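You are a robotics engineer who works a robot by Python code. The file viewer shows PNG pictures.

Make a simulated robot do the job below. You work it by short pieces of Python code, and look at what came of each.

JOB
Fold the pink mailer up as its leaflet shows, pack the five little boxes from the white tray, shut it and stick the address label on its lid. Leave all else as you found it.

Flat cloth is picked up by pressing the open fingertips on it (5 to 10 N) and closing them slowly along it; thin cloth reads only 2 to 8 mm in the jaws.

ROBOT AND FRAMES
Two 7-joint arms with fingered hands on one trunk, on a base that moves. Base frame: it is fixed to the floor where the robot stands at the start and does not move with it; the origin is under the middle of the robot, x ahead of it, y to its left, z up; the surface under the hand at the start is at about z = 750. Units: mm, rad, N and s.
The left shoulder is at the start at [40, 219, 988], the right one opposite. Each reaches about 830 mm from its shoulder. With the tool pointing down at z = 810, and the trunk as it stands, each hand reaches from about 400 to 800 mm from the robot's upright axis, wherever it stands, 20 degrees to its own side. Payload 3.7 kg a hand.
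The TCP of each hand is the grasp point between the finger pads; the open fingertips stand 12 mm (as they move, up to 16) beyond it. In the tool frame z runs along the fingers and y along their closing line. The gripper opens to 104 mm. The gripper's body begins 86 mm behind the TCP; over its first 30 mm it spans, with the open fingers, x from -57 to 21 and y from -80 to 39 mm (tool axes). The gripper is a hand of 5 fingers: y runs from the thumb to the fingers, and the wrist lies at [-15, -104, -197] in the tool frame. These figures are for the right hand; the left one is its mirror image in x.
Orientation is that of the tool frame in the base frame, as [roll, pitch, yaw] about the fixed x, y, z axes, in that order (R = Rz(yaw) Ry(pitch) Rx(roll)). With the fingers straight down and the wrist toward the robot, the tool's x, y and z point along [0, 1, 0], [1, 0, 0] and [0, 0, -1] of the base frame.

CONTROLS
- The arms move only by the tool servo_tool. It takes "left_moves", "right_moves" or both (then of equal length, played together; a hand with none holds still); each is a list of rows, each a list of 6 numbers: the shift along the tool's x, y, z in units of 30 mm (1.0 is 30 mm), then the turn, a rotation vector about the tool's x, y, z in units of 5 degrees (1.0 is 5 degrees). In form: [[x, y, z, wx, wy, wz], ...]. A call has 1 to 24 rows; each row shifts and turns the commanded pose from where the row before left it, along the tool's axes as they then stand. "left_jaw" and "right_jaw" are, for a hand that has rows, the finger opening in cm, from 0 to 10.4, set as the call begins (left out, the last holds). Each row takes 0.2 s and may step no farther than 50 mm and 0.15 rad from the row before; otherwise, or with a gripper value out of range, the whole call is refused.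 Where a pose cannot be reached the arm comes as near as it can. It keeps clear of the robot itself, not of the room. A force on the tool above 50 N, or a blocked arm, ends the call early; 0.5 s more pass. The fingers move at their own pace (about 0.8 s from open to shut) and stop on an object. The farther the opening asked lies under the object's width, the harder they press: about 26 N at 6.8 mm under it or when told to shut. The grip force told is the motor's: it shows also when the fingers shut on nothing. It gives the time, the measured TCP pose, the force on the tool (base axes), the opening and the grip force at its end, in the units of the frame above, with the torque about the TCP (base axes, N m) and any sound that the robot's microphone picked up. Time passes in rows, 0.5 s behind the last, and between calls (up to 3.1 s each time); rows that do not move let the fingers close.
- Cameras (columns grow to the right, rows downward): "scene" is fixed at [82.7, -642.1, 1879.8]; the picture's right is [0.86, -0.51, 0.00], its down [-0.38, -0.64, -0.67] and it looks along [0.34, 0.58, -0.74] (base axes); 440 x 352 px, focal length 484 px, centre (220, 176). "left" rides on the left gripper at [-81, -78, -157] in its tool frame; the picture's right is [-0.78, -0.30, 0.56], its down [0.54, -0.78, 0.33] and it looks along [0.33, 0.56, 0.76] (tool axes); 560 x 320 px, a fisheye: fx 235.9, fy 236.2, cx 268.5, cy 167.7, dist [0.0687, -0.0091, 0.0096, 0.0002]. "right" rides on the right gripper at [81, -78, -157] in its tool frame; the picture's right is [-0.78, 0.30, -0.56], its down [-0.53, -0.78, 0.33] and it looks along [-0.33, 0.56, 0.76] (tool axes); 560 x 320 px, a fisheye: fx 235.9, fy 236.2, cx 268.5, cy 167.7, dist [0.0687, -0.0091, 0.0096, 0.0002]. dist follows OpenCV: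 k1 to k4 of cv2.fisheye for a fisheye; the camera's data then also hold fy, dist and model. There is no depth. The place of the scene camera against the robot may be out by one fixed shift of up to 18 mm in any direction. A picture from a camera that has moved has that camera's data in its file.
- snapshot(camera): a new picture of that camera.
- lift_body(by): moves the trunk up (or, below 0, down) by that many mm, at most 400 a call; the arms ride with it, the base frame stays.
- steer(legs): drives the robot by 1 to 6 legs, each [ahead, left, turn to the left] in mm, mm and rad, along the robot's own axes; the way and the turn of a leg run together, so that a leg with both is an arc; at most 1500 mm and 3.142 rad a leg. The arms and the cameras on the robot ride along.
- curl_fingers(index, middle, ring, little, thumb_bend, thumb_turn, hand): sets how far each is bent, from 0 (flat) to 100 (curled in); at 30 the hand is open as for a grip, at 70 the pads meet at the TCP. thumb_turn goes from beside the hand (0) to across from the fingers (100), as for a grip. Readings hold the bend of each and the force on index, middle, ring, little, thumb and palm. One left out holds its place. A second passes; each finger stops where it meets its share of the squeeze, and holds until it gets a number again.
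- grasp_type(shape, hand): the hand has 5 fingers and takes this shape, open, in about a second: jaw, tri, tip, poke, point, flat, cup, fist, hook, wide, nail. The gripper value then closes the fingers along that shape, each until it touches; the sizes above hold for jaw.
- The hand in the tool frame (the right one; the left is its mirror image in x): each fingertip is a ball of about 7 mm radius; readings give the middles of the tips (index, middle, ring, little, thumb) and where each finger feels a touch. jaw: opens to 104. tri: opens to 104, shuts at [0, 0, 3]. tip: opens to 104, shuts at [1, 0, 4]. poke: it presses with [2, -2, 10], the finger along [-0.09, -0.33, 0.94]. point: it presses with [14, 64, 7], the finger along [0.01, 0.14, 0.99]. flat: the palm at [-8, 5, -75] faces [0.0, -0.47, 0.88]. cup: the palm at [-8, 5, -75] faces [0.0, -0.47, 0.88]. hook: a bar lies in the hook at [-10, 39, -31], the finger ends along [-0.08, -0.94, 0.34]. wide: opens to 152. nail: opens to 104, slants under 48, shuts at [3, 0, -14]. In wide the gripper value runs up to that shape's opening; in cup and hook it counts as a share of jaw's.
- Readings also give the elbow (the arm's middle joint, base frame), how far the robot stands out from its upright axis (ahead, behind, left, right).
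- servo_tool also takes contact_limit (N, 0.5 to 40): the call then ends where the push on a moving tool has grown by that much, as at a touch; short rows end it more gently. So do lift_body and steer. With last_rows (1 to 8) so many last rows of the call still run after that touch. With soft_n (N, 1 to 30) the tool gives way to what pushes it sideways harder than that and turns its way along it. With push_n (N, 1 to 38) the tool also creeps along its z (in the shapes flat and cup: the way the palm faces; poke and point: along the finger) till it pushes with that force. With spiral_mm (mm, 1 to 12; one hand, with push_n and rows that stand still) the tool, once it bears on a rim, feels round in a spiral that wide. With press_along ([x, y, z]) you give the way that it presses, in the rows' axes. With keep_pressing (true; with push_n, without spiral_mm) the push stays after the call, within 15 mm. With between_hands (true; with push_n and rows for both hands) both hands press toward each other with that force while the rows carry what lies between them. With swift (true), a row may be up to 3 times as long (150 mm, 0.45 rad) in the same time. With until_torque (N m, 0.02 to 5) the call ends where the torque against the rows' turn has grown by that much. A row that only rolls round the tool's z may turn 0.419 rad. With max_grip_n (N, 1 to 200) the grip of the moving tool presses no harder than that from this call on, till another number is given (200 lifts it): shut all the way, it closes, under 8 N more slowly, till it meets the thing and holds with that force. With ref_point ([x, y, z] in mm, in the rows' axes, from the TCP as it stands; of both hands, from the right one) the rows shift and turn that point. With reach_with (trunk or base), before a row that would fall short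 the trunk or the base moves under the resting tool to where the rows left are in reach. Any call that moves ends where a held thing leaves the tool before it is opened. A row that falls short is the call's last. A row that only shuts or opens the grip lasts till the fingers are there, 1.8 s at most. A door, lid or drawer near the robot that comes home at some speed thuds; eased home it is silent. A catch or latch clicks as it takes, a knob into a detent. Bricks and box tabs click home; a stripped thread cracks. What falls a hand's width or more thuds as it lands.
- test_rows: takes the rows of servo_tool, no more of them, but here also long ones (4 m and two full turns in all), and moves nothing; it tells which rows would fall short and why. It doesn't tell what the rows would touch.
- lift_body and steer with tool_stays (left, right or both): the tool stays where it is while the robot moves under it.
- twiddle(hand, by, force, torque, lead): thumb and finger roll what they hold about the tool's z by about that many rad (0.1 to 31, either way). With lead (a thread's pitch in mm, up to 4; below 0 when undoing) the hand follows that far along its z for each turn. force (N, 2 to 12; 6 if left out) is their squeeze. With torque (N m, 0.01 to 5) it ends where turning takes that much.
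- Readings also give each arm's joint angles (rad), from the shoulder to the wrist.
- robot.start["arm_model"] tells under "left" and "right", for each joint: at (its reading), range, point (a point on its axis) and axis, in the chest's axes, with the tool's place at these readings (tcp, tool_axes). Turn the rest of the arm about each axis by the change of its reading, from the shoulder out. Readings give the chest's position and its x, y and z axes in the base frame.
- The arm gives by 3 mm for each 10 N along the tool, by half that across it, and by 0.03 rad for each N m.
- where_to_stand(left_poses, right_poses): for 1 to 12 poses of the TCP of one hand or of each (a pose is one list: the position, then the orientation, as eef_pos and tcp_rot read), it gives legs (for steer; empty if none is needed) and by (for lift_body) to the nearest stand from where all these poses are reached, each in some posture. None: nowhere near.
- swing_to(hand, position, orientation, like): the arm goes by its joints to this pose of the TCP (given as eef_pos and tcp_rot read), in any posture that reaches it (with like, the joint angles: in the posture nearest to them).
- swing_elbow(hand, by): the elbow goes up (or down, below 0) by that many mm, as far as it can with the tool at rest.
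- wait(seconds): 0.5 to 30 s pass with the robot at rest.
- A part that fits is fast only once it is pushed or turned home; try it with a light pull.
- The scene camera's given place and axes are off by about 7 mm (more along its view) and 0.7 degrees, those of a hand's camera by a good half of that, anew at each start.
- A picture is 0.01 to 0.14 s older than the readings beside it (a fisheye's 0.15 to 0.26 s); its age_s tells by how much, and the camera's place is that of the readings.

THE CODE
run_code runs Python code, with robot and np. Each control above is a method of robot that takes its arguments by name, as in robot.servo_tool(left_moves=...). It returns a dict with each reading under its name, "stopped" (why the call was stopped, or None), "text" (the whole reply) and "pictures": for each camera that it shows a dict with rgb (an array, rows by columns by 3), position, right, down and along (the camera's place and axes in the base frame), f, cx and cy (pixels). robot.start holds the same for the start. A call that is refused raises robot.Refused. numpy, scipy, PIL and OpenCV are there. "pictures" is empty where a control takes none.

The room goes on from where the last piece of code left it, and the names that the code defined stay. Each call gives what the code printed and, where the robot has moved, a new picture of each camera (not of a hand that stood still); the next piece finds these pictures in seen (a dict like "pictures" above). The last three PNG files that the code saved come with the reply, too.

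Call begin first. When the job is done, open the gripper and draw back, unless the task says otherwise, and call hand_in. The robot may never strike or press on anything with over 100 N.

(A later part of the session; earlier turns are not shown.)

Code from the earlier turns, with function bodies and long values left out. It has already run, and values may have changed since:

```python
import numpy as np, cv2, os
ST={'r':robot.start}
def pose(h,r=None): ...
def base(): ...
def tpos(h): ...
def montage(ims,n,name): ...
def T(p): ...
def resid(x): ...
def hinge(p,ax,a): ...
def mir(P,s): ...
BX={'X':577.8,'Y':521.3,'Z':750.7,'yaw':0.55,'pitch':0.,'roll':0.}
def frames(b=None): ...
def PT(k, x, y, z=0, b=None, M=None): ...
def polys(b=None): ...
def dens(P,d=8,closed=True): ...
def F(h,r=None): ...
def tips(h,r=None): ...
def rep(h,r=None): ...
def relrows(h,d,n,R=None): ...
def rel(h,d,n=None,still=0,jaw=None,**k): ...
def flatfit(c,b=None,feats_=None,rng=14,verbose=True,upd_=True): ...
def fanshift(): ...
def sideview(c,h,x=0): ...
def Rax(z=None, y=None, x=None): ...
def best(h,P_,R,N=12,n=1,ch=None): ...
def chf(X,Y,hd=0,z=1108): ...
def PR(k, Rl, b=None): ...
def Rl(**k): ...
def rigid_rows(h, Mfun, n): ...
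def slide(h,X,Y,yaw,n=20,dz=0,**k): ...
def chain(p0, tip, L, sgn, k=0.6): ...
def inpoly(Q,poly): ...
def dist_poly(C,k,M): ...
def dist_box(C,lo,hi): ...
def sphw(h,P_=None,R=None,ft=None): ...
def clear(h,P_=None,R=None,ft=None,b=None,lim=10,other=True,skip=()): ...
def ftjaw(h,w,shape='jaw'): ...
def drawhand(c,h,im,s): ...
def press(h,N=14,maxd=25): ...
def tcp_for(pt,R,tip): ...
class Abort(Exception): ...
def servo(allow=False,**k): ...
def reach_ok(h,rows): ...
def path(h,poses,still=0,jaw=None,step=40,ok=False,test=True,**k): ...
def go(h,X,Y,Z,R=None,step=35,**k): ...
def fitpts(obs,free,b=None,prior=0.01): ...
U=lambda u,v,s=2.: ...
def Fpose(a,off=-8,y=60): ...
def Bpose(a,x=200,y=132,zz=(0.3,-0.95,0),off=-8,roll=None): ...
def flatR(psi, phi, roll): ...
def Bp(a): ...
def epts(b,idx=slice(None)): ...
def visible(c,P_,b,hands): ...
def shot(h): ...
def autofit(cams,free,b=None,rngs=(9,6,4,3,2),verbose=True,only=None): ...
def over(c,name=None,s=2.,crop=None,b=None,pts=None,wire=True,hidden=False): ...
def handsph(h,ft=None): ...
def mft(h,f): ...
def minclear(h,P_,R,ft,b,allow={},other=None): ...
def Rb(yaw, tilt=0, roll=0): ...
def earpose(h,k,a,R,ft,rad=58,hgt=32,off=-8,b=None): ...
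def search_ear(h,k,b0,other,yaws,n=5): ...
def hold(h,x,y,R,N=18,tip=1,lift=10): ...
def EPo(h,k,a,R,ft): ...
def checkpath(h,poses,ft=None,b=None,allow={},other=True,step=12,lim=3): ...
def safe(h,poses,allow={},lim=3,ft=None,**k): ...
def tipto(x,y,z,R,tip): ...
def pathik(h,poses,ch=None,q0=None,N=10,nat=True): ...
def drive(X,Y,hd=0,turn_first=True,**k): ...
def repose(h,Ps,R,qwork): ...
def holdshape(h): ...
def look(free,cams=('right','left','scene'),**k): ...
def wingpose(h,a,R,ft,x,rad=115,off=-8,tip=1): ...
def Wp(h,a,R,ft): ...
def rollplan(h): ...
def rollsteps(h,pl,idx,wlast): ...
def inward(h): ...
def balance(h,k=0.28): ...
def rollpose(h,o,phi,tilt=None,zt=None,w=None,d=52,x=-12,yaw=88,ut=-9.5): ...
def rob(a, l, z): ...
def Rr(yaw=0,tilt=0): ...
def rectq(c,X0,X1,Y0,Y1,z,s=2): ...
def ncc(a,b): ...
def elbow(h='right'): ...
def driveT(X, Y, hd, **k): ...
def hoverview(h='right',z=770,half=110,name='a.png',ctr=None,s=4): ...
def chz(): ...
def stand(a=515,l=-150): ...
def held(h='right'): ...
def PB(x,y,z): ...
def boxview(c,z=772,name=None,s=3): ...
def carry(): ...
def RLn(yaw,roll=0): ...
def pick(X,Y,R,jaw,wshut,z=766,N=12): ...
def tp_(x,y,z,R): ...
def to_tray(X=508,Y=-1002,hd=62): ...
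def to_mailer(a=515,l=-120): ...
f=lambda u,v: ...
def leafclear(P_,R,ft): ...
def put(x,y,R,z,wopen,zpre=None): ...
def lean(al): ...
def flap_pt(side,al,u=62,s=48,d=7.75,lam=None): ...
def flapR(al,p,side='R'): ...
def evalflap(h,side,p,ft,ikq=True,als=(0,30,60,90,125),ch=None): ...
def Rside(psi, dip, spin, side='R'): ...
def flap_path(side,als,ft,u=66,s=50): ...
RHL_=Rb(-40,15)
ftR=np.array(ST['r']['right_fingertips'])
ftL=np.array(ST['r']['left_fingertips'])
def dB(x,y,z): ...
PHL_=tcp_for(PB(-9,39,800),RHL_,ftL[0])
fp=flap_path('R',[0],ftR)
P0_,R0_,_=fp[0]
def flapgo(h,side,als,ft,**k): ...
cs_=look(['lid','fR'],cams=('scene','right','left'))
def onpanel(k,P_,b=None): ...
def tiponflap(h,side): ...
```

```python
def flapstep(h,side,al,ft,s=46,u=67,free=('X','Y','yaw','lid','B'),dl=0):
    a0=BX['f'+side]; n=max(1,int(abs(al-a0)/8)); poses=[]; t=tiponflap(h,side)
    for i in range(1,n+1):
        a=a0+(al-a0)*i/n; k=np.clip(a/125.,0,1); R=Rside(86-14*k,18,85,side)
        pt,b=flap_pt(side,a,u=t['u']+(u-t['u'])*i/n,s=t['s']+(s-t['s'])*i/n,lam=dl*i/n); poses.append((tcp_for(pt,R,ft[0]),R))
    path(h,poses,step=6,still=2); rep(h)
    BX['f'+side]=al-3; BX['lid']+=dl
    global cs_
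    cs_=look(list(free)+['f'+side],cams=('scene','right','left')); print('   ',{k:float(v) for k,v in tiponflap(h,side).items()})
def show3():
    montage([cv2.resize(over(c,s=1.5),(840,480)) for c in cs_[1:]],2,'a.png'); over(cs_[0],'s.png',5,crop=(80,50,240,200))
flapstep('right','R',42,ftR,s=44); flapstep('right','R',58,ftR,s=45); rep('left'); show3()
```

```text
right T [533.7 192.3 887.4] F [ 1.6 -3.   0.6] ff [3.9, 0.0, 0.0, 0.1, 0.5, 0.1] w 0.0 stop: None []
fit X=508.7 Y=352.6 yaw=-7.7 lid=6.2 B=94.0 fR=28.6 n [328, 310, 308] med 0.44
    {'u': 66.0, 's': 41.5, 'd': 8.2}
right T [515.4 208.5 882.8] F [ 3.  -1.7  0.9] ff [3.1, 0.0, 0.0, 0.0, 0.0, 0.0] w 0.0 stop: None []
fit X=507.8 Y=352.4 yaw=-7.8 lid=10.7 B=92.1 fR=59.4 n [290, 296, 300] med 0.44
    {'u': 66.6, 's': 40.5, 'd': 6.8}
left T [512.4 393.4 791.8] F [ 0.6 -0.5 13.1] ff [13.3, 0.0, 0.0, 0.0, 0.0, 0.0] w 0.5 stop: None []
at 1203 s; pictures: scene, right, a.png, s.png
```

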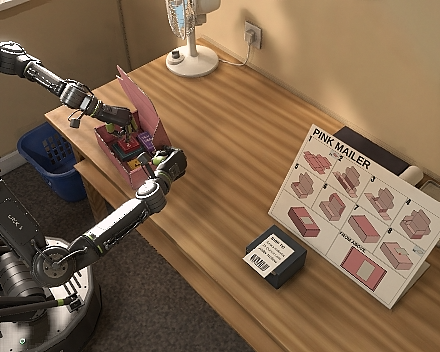

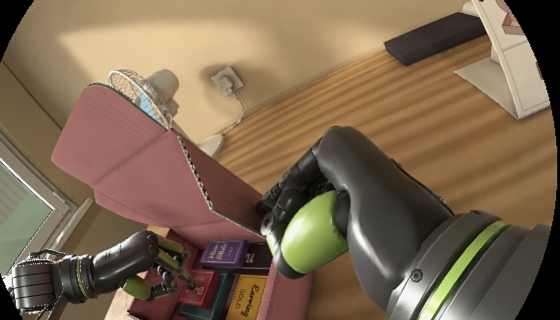

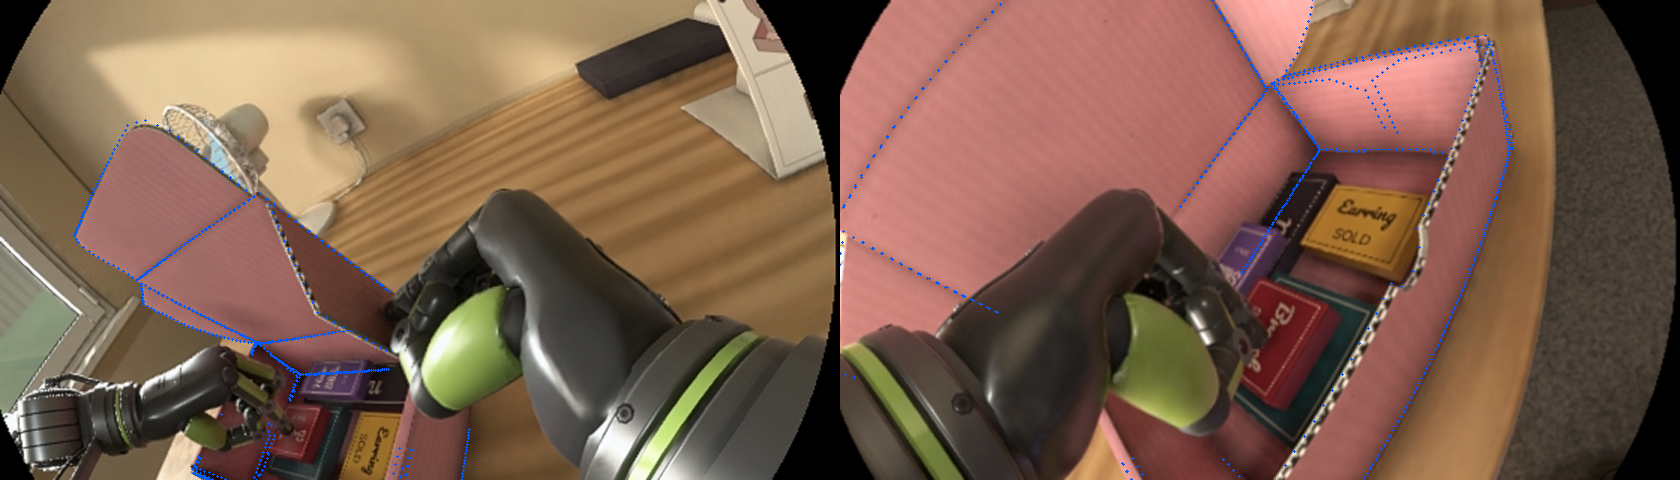

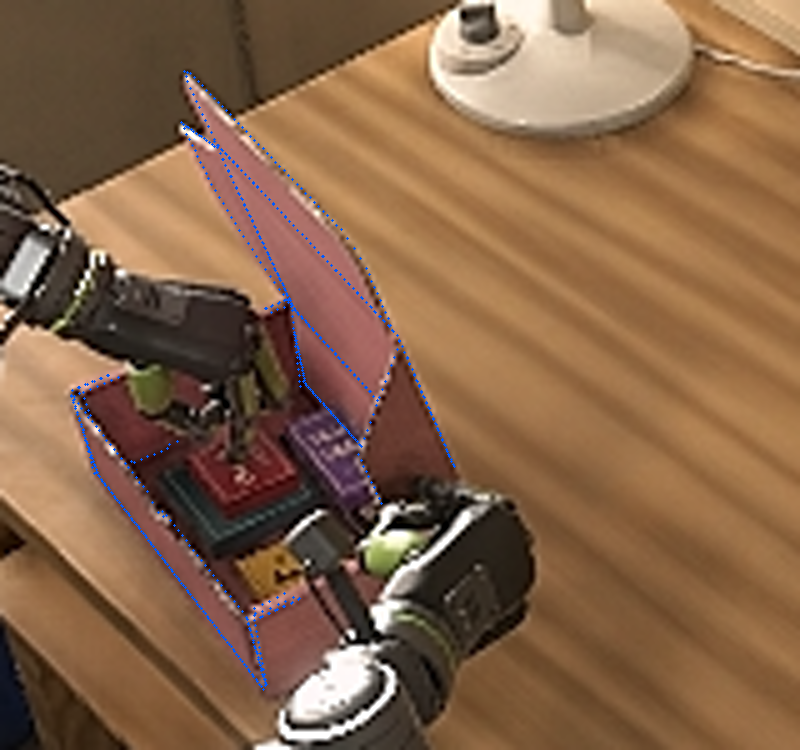

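```python
flapstep('right','R',77,ftR,s=44,dl=-3); flapstep('right','R',95,ftR,s=46,dl=-3); rep('left'); show3()
```

```text
right T [513.9 215.4 884. ] F [ 1.8 -2.5  0.1] ff [2.5, 0.0, 0.0, 0.1, 0.0, 0.0] w 0.0 stop: None []
fit X=508.0 Y=352.3 yaw=-7.8 lid=8.2 B=92.6 fR=73.4 n [286, 282, 304] med 0.42
    {'u': 66.7, 's': 40.4, 'd': 8.3}
right T [509.7 233.4 884.8] F [ 0.2 -2.5 -0.2] ff [2.2, 0.1, 0.1, 0.0, 0.1, 0.0] w 0.0 stop: None []
fit X=508.0 Y=352.1 yaw=-7.7 lid=3.9 B=91.1 fR=100.1 n [296, 270, 322] med 0.42
    {'u': 65.0, 's': 50.8, 'd': 10.9}
left T [512.2 393.6 791.8] F [ 0.8 -0.5 13.2] ff [13.7, 0.0, 0.0, 0.1, 0.0, 0.1] w 0.5 stop: None []
at 1206 s; pictures: scene, right, a.png, s.png
```

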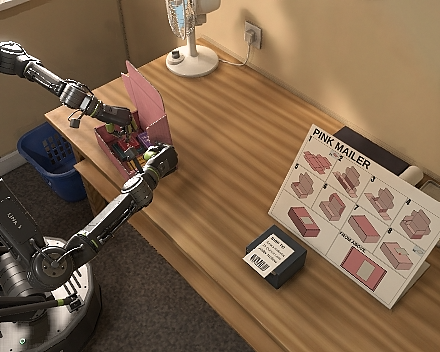

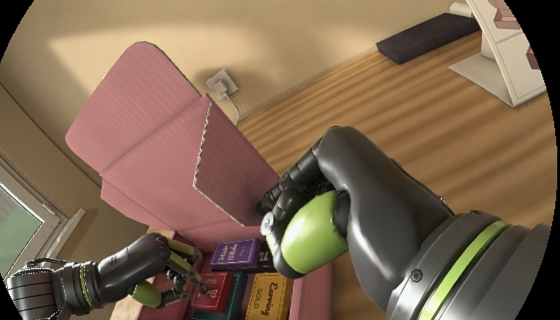

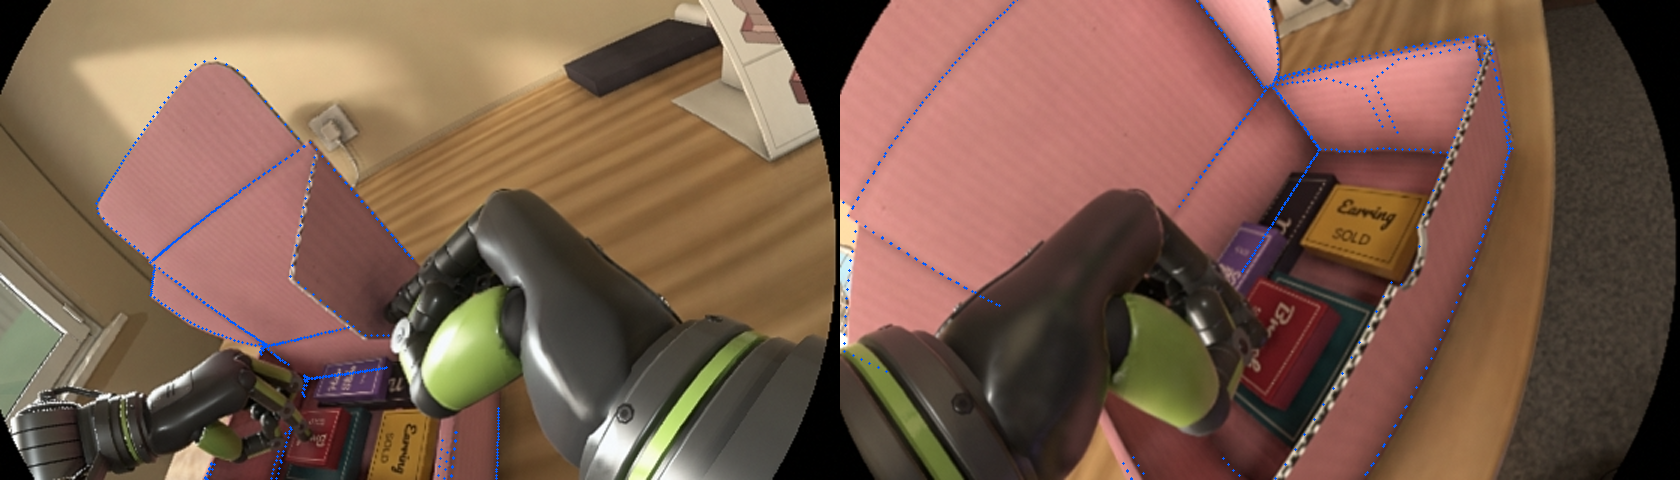

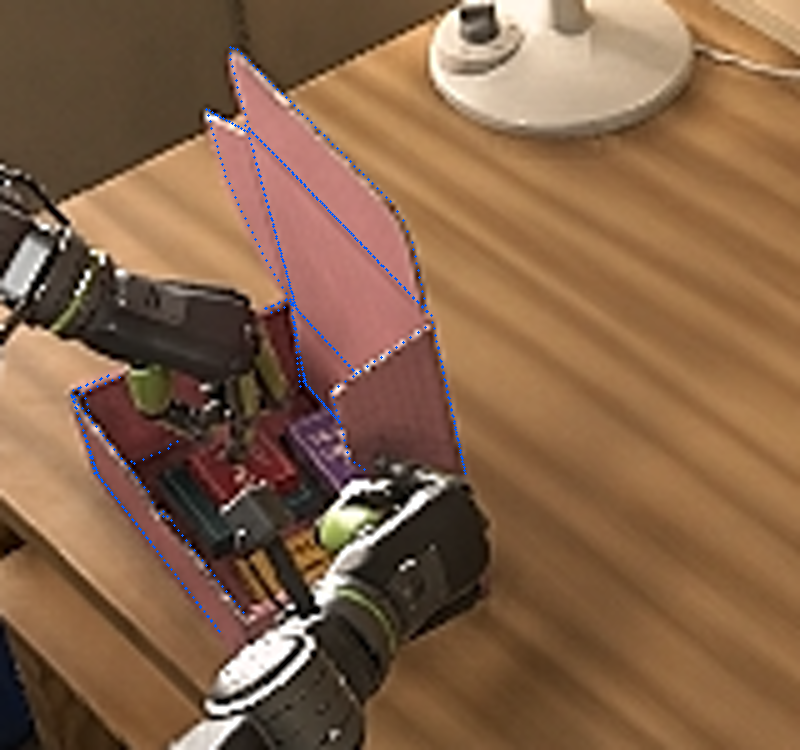

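```python
BX['fR']=97
flapstep('right','R',116,ftR,s=50,dl=-3); print('peak',BX['fR'])
pk=pose('right')
rel('right',dB(-2,-45,0),n=8,still=3); rep('right')
BX['fR']=BX['fR']-31
cs_=look(['X','Y','yaw','lid','B','fR'],cams=('scene','right','left')); show3()
```

```text
right T [519.9 249.9 891.2] F [-0.8 -1.8 -0.5] ff [1.8, 0.0, 0.0, 0.0, 0.0, 0.0] w 0.0 stop: None []
fit X=507.7 Y=352.8 yaw=-7.7 lid=-0.2 B=89.9 fR=118.6 n [322, 249, 323] med 0.40
    {'u': 66.8, 's': 51.2, 'd': 12.8}
peak 118.615154771247
right T [511.9 207.8 890.7] F [-0.1 -0.  -0.4] ff [0.0, 0.1, 0.0, 0.0, 0.0, 0.0] w 0.0 stop: None []
fit X=508.1 Y=353.2 yaw=-7.9 lid=-0.4 B=90.5 fR=82.4 n [324, 296, 317] med 0.37
at 1211 s; pictures: scene, right, a.png, s.png
```

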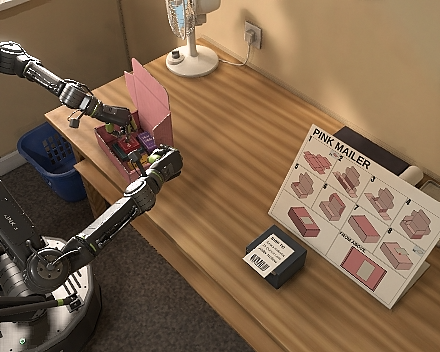

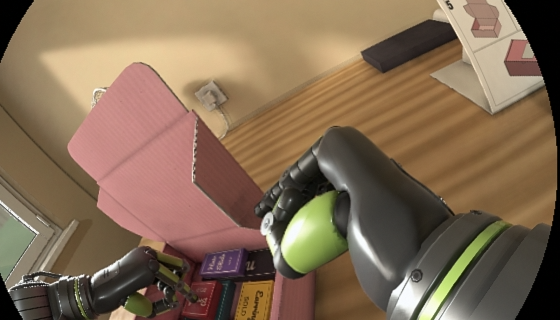

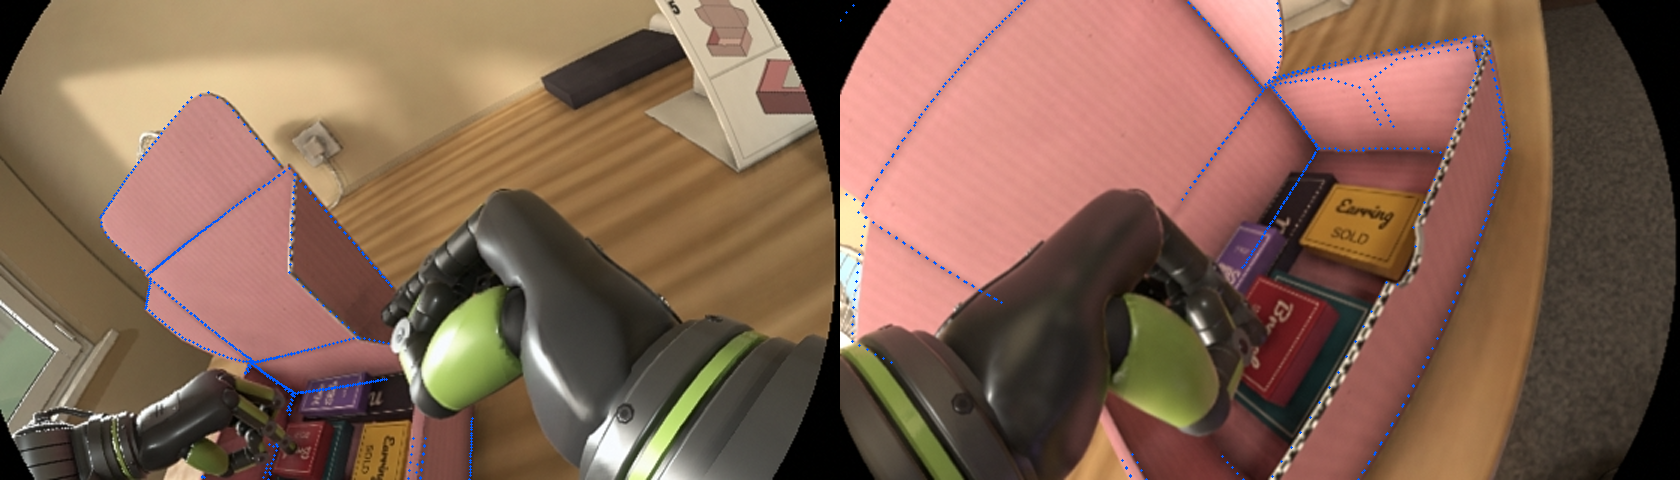

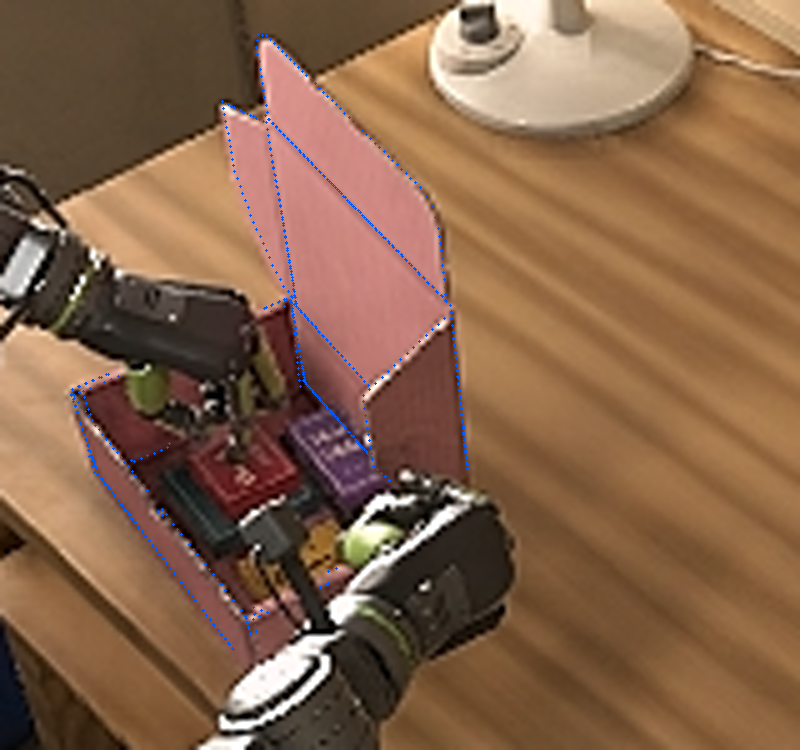

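```python
Pk=T(pk[0]); Rk=pk[1]
path('right',[(Pk+dB(-6,-22,0),Rk),(Pk,Rk),(Pk+dB(3.5,5.5,0),Rk)],step=5,still=2); rep('right'); pk2=pose('right')
BX['fR']=125; cs_=look(['lid','B','fR'],cams=('scene','right','left'))
path('right',[(Pk+dB(-6,-22,0),Rk),(Pk+dB(-4,-48,0),Rk)],step=6,still=3); rep('right')
BX['fR']=89
cs_=look(['X','Y','yaw','lid','B','fR'],cams=('scene','right','left')); show3()
```

```text
right T [524.5 254.  892.5] F [-1.  -1.5 -0.3] ff [1.6, 0.0, 0.1, 0.0, 0.1, 0.0] w 0.0 stop: None []
fit lid=-1.2 B=90.6 fR=121.8 n [305, 242, 304] med 0.35
right T [508.8 202.4 890.2] F [-0.2  0.1 -0.2] ff [0.0, 0.0, 0.0, 0.0, 0.1, 0.0] w 0.0 stop: None []
fit X=507.8 Y=352.1 yaw=-7.8 lid=0.4 B=90.0 fR=88.7 n [347, 290, 315] med 0.42
at 1217 s; pictures: scene, right, a.png, s.png
```

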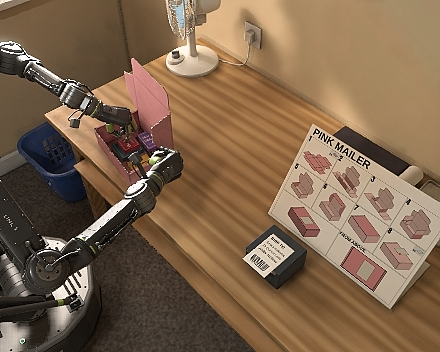

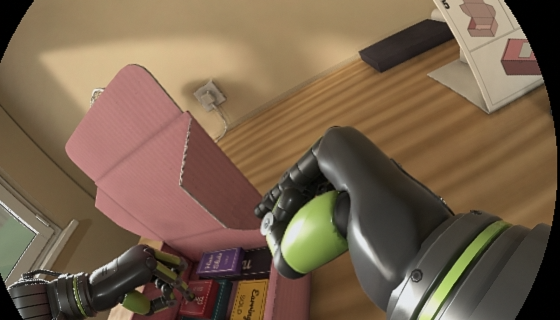

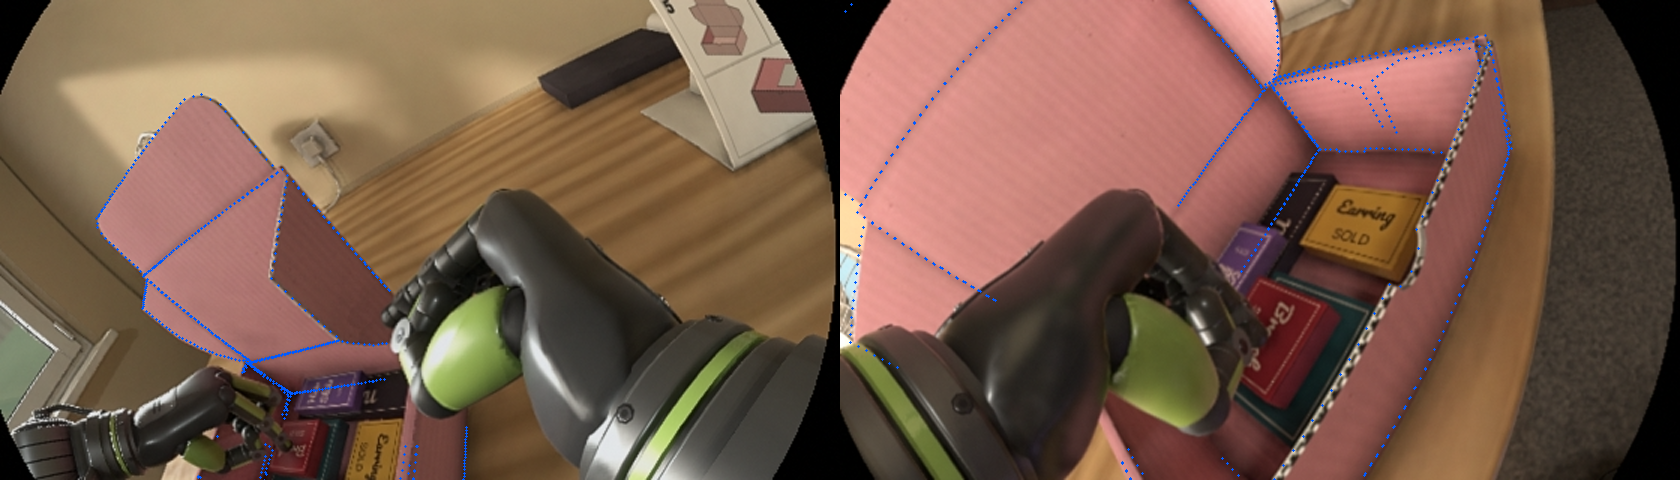

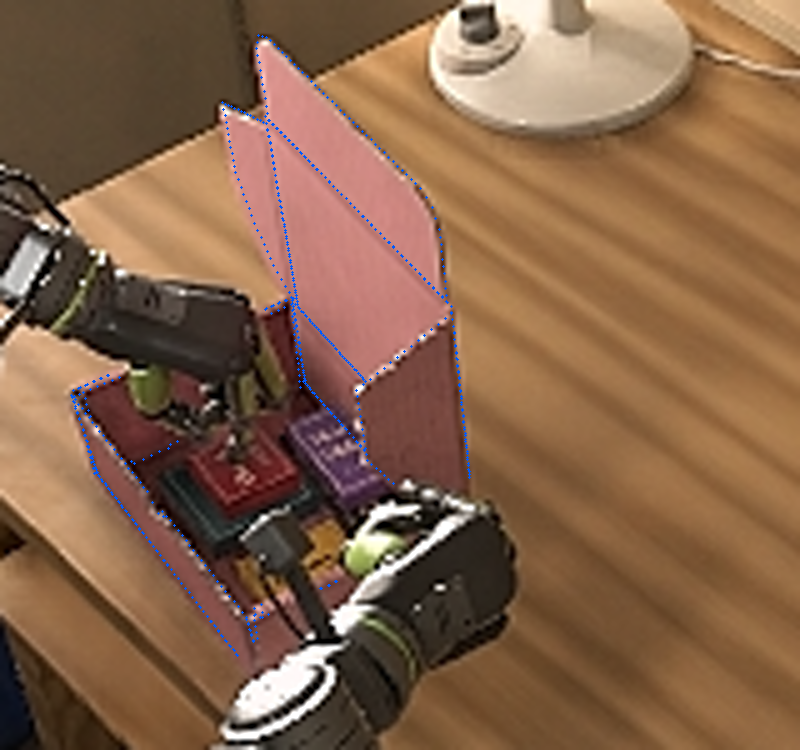

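```python
rel('right',dB(-20,-70,50),n=5)
rel('left',[0,0,25],n=4); safe('left',[(tpos('left')+dB(-20,15,110),RHL_),(PB(-70,200,1000),Rb(-30,30))],step=30)
RHR_=Rb(40,15)
repose('right',PB(-110,-170,1010),Rb(30,25),[1.2,0.6,-1.2,1.9,0.8,-1.3,0.6]); rep('right')
cs_=look(['X','Y','yaw','lid','B','fR'],cams=('scene','right','left'))
X,Y,hd=stand(510,100); print(X,Y,hd)
ch_=chf(X,Y,hd,chz())
fp=flap_path('L',[0,30,60,90,125],ftL)
print(pathik('left',[(P_,R) for P_,R,b in fp],ch=ch_,q0=[0.64,0.62,-0.2,1.01,1.91,-1.07,-0.06]))
PHR_=tcp_for(PB(-8,-46,776),RHR_,ftR[0])
print(clear('right',PHR_,RHR_,ftR,lim=25,other=False), pathik('right',[(PHR_+[0,0,120],RHR_),(PHR_,RHR_)],ch=ch_,q0=ST['r']['right_joint angles']))
print(tpos('left'),tpos('right'),base())
```

```text
right [0.91, 1.83, -0.92, 2.43, 1.35, -0.4, 0.38] want [0.92, 1.82, -0.92, 2.43, 1.34, -0.42, 0.39] elbow [ -45.5  -11.8 1177.5]
right T [ 374.4  198.2 1010.7] F [ 0.7  0.  -0.1] ff [0.0, 0.0, 0.1, 0.0, 0.0, 0.0] w 0.0 stop: None []
fit X=508.9 Y=352.5 yaw=-8.2 lid=-0.5 B=91.3 fR=88.1 n [387, 585, 613] med 0.44
-10.13163916027896 325.87177233267397 -8.160165174403133
(0.74, [0.54, 0.64, -0.17, 1.14, 1.91, -1.01, -0.02], [0.19, 0.76, -0.28, 1.77, 1.44, -0.42, 0.65])
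[('base', 'index3', 18), ('F', 'thumb1', 12), ('eFR', 'thumb1', 25), ('sR', 'little3', 19), ('iR', 'little3', 19), ('fR', 'palm', 13), ('table', 'index3', 19)] (0.65, [1.04, 0.39, -1.15, 1.86, 0.63, -1.12, 0.64], [0.84, 0.38, -1.25, 1.7, 0.42, -0.86, 0.64])
[ 464.5  562.7 1000.9] [ 374.4  198.2 1010.7] [ 20.5 514.6  -6.5]
at 1225 s; pictures: scene, right, left
```

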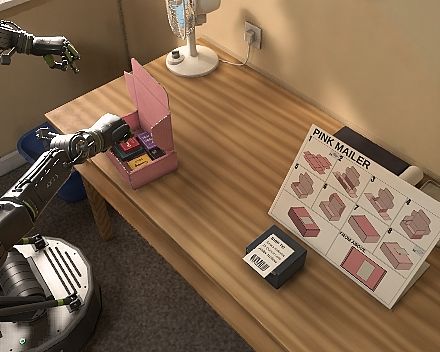

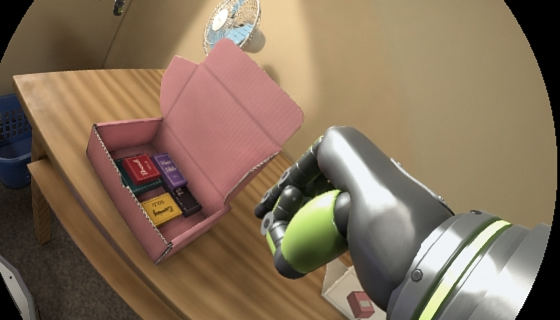

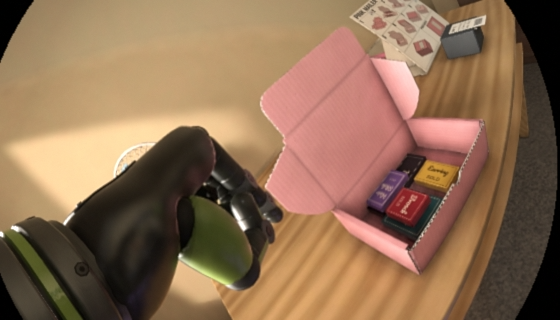

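```python
drive(X,Y,hd)
fp=flap_path('L',[0],ftL); P0_,R0_,_=fp[0]
safe('left',[(PB(-60,260,1000),Rb(-30,30))],step=30)
repose('left',P0_+dB(-20,100,50),R0_,[0.7,0.8,-0.4,1.0,2.0,-1.1,-0.1]); rep('left')
cs_=look(['X','Y','yaw','B'],cams=('scene','right','left'))
RHR_=Rb(35,14); PHR_=tcp_for(PB(-10,-42,776),RHR_,ftR[0]); print(clear('right',PHR_,RHR_,ftR,lim=25,other=False))
safe('right',[(PB(-60,-60,960),RHR_),(PHR_+dB(-5,0,100),RHR_),(PHR_+dB(0,0,25),RHR_)],step=30,still=3); rep('right'); print(np.round(ST['r']['right_joint angles'],2))
cs_=look(['X','Y','yaw'],cams=('scene','right','left')); show3()
```

```text
base [-11.3 326.5  -8.3] None
left [0.65, 0.88, -0.28, 1.0, 2.18, -1.14, -0.09] want [0.65, 0.87, -0.26, 0.98, 2.16, -1.15, -0.09] elbow [233.8 754.6 975.1]
left T [607.8 605.  941. ] F [ 0.1 -0.3  0.7] ff [0.0, 0.0, 0.0, 0.0, 0.0, 0.0] w 0.5 stop: None []
fit X=506.8 Y=351.4 yaw=-8.0 B=90.5 n [473, 577, 451] med 0.46
[('base', 'index3', 18), ('F', 'thumb1', 8), ('sR', 'little3', 23), ('iR', 'little3', 23), ('fR', 'palm', 19), ('table', 'index3', 19)]
right T [491.2 307.4 803.4] F [ 0.  -0.1 -0. ] ff [0.0, 0.0, 0.0, 0.1, 0.0, 0.0] w 0.0 stop: None []
[ 0.9  0.4 -1.3  1.8  0.4 -1.   0.8]
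fit X=505.9 Y=351.7 yaw=-8.1 n [406, 331, 412] med 0.42
at 1237 s; pictures: scene, right, left, a.png, s.png
```

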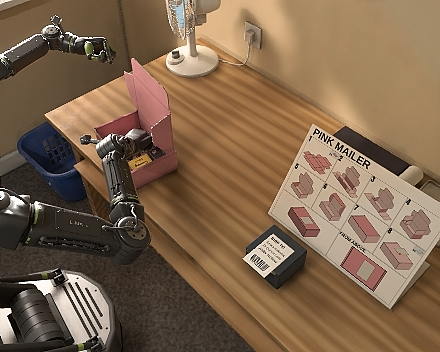

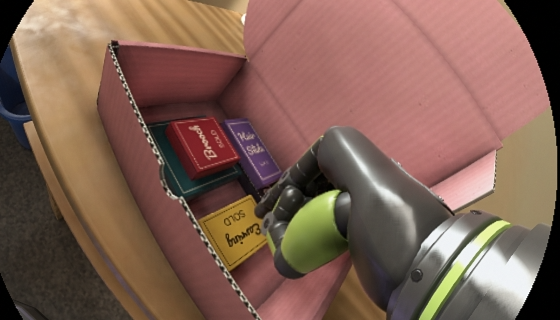

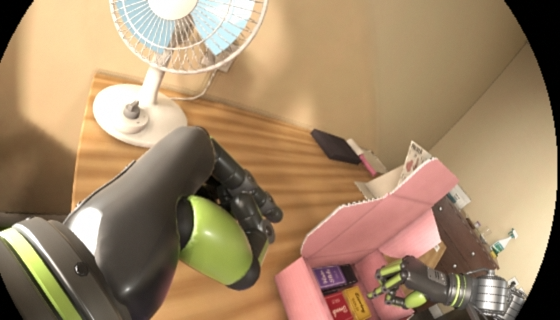

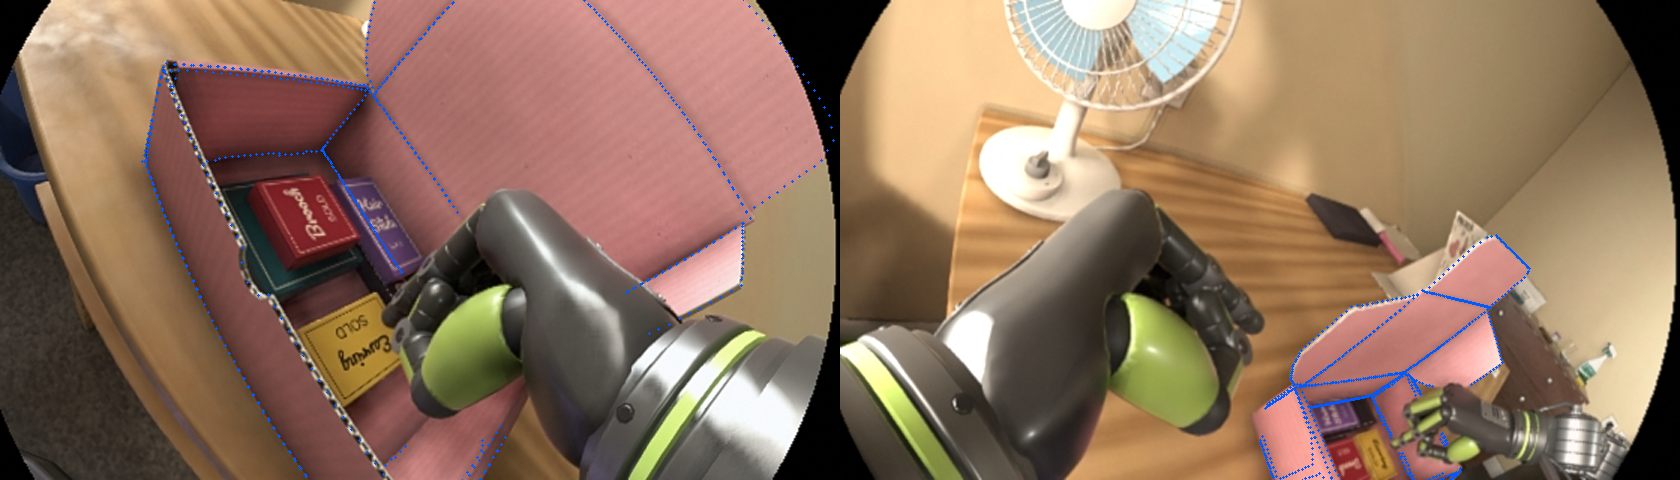

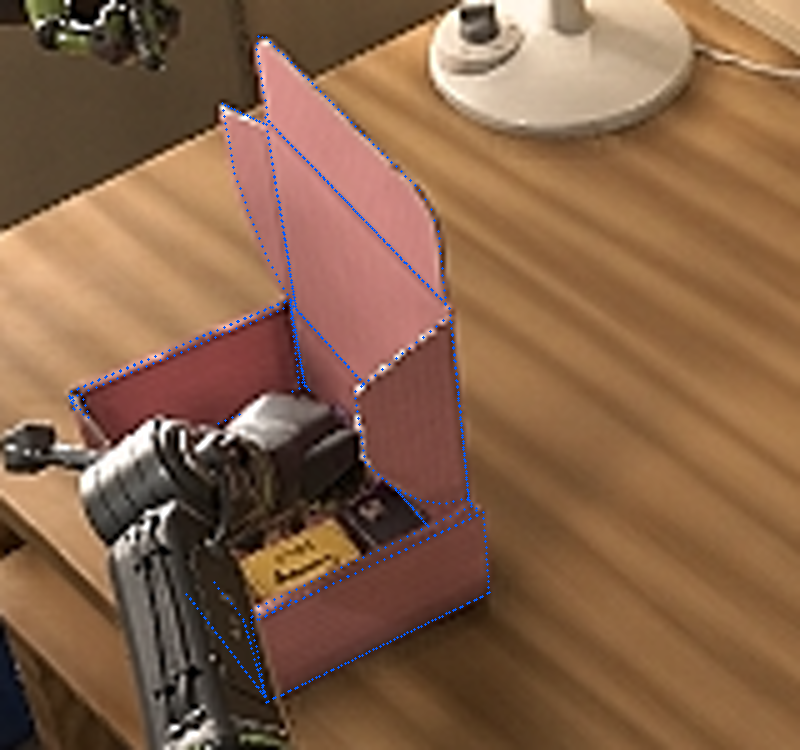

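```python
PHR_=tcp_for(PB(-9,-42,776),RHR_,ftR[0])
go('right',*(PHR_+[0,0,8]),RHR_,step=10); r=press('right',N=17,maxd=26); print(np.round(tips('right')[0]))
fp=flap_path('L',[0],ftL); P0_,R0_,_=fp[0]
safe('left',[(P0_+dB(10,50,10),R0_),(P0_+dB(10,0,0),R0_)],step=15,still=2,lim=3); rep('left'); rep('right')
cs_=look(['X','Y','yaw'],cams=('scene','right','left')); print(tiponflap('left','L'))
flapgo('left','L',[0,10,20,30,38,45],ftL); rep('right')
BX['fL']=30; BX['lid']=9
cs_=look(['X','Y','yaw','lid','fL','B'],cams=('scene','right','left')); print(tiponflap('left','L')); show3()
```

```text
right T [492.  310.3 777. ] F [-0.3 -0.5 13.7] ff [17.2, 0.0, 0.0, 0.1, 0.0, 0.0] w 0.0 stop: None []
[493. 312. 775.]
left T [620.6 500.5 891.5] F [-0.2 -0.1 -0.2] ff [0.0, 0.0, 0.0, 0.0, 0.1, 0.1] w 0.5 stop: None []
right T [492.3 310.  776.5] F [ 0.7 -0.2 16.4] ff [16.7, 0.0, 0.1, 0.0, 0.0, 0.0] w 0.0 stop: None []
fit X=506.0 Y=352.1 yaw=-8.1 n [472, 318, 327] med 0.41
{'u': np.float64(68.3), 's': np.float64(47.3), 'd': np.float64(15.0)}
left T [566.9 501.4 883.5] F [ 3.   0.6 -0.9] ff [2.7, 0.1, 0.0, 0.1, 0.0, 0.0] w 0.5 stop: None []
right T [492.4 310.2 776. ] F [-2.1 -1.1 18.3] ff [18.6, 0.1, 0.0, 0.0, 0.1, 0.0] w 0.0 stop: None []
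fit X=506.3 Y=353.4 yaw=-8.0 lid=8.3 fL=33.5 B=92.7 n [429, 267, 302] med 0.39
{'u': np.float64(64.5), 's': np.float64(47.3), 'd': np.float64(1.1)}
at 1247 s; pictures: scene, right, left, a.png, s.png
```

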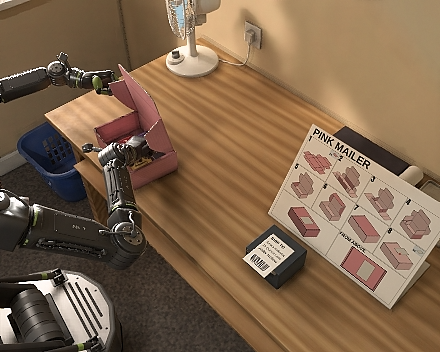

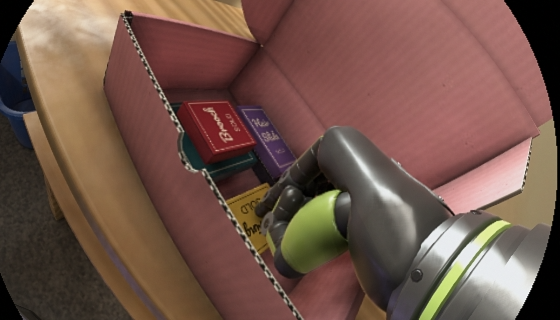

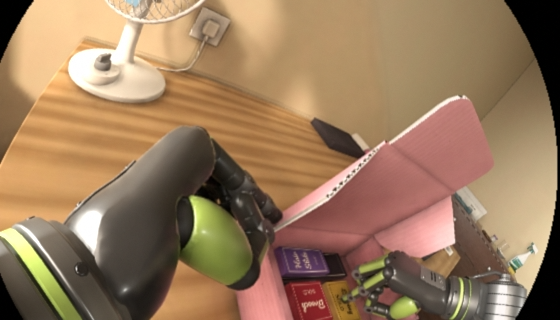

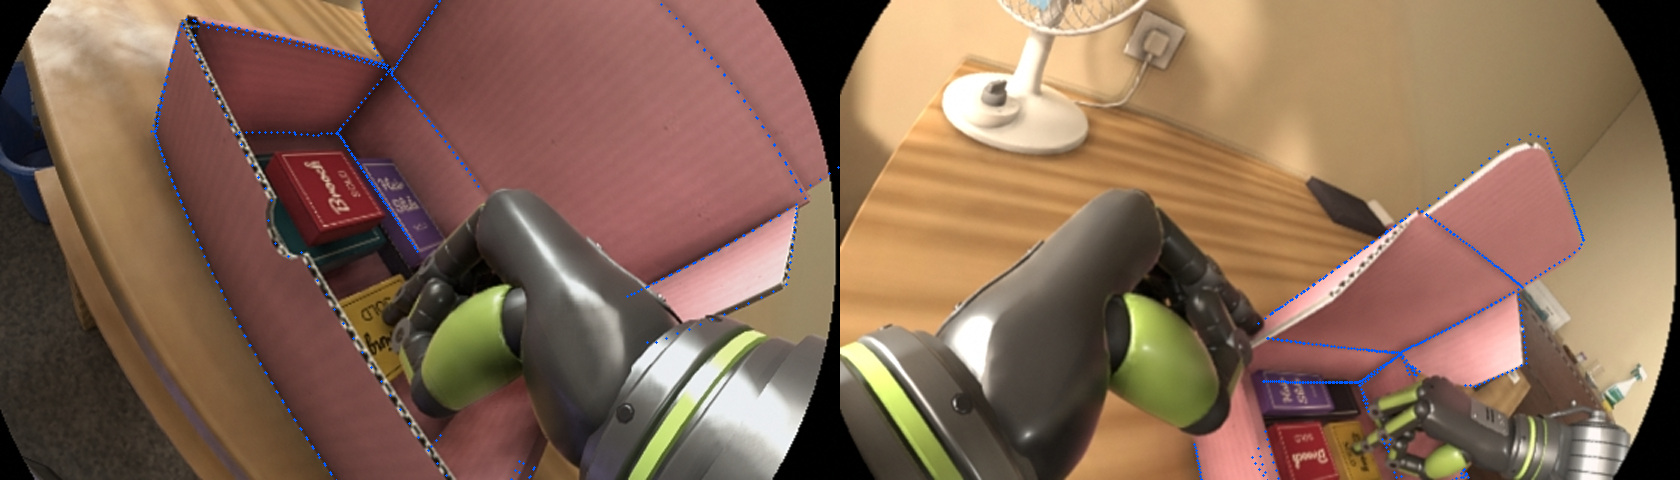

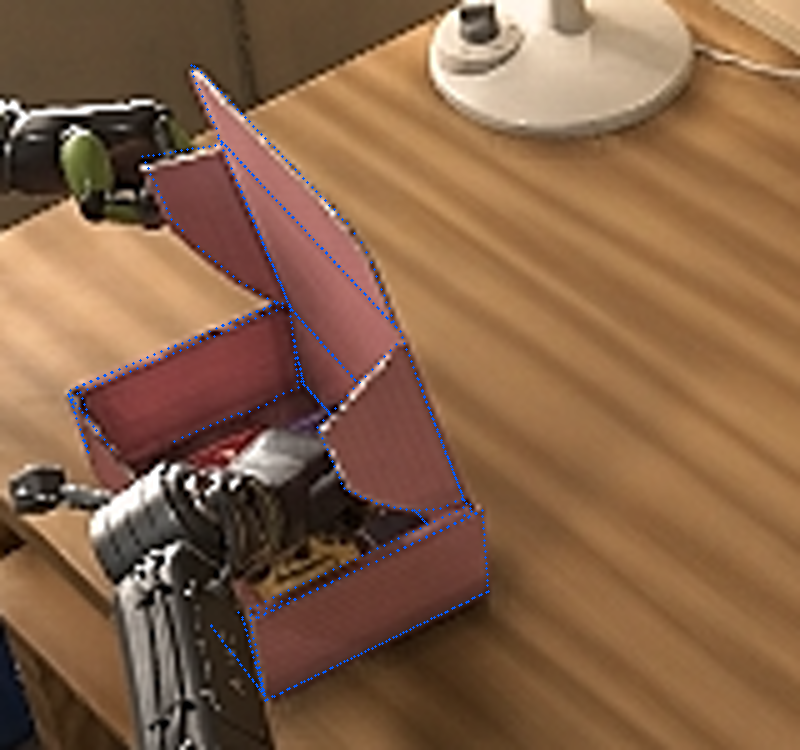

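```python
BX['fL']=39
flapstep('left','L',58,ftL,s=46); flapstep('left','L',78,ftL,s=46,dl=-3); flapstep('left','L',98,ftL,s=48,dl=-3); rep('right'); show3()
```

```text
left T [553.6 495.2 884.8] F [ 2.6  1.  -0.6] ff [2.4, 0.0, 0.1, 0.0, 0.0, 0.0] w 0.5 stop: None []
fit X=505.9 Y=353.7 yaw=-8.2 lid=9.2 B=90.8 fL=59.2 n [449, 277, 280] med 0.41
    {'u': 68.7, 's': 49.5, 'd': 8.0}
left T [549.8 480.7 885.8] F [1.4 2.3 0.2] ff [2.3, 0.0, 0.0, 0.1, 0.1, 0.0] w 0.5 stop: None []
fit X=505.2 Y=352.5 yaw=-8.2 lid=7.8 B=89.9 fL=73.8 n [454, 294, 259] med 0.41
    {'u': 68.8, 's': 50.2, 'd': 5.3}
left T [544.7 463.9 887.5] F [0.2 1.9 0.5] ff [1.8, 0.0, 0.0, 0.0, 0.0, 0.0] w 0.5 stop: None []
fit X=506.1 Y=353.0 yaw=-8.0 lid=3.0 B=90.4 fL=97.6 n [435, 316, 268] med 0.44
    {'u': 66.5, 's': 50.9, 'd': 7.1}
right T [489.9 308.6 775.6] F [-4.8 -3.  17.4] ff [17.3, 0.1, 0.0, 0.0, 0.1, 0.0] w 0.0 stop: None []
at 1252 s; pictures: scene, left, a.png, s.png
```

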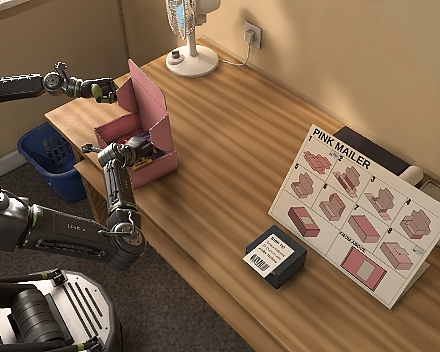

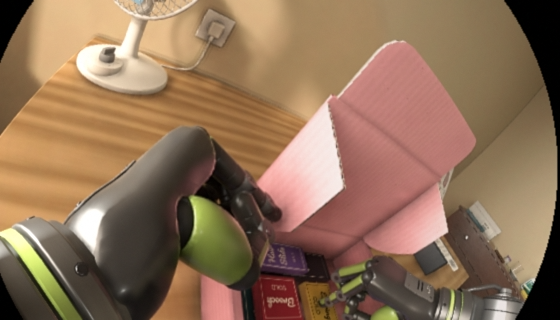

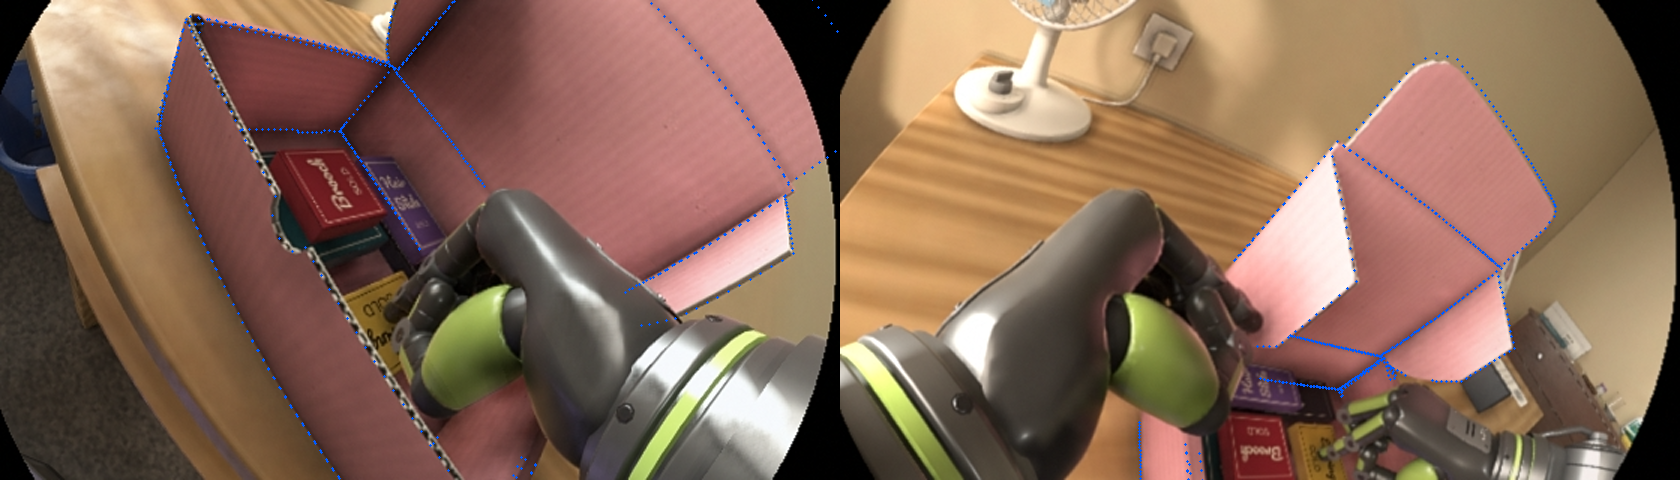

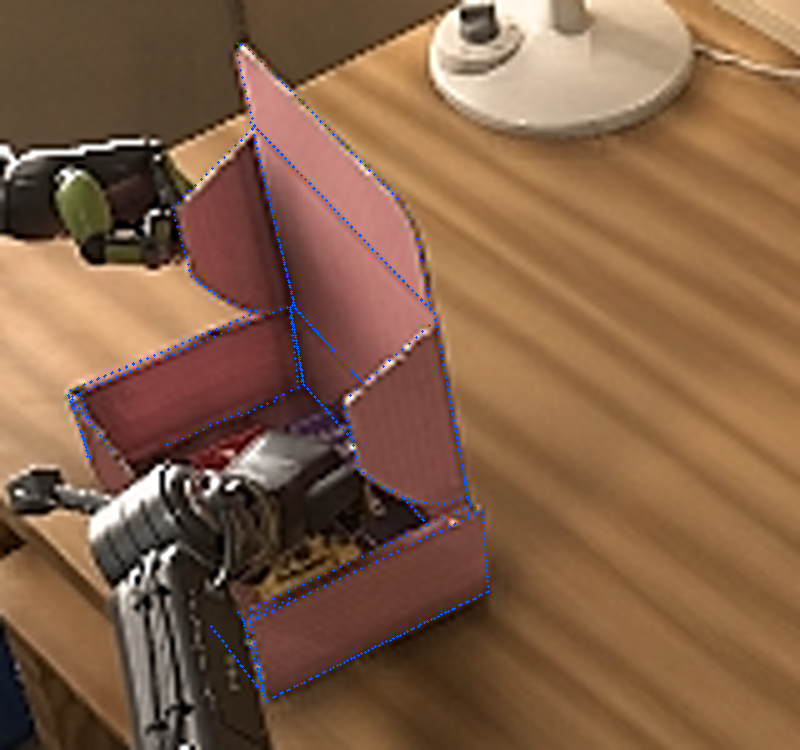

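```python
flapstep('left','L',121,ftL,s=50,dl=-3); print('peak',BX['fL'])
pk=pose('left'); Pk=T(pk[0]); Rk=pk[1]
path('left',[(Pk+dB(-6,22,0),Rk),(Pk+dB(-4,50,0),Rk)],step=6,still=3); rep('left')
BX['fL']=BX['fL']-34
cs_=look(['X','Y','yaw','lid','B','fL','fR'],cams=('scene','right','left')); show3()
```

```text
left T [548.6 443.8 889.2] F [ 0.2  2.5 -0.3] ff [2.1, 0.0, 0.0, 0.0, 0.0, 0.1] w 0.5 stop: None []
fit X=506.5 Y=353.3 yaw=-8.2 lid=-0.0 B=89.7 fL=121.1 n [441, 320, 258] med 0.44
    {'u': 64.3, 's': 50.2, 'd': 8.0}
peak 121.1054940810563
left T [552.8 492.8 888.2] F [ 0.2  0.1 -0. ] ff [0.0, 0.1, 0.0, 0.0, 0.1, 0.1] w 0.5 stop: None []
fit X=506.6 Y=353.6 yaw=-8.1 lid=-0.1 B=90.0 fL=80.3 fR=89.4 n [440, 319, 277] med 0.44
at 1257 s; pictures: scene, left, a.png, s.png
```

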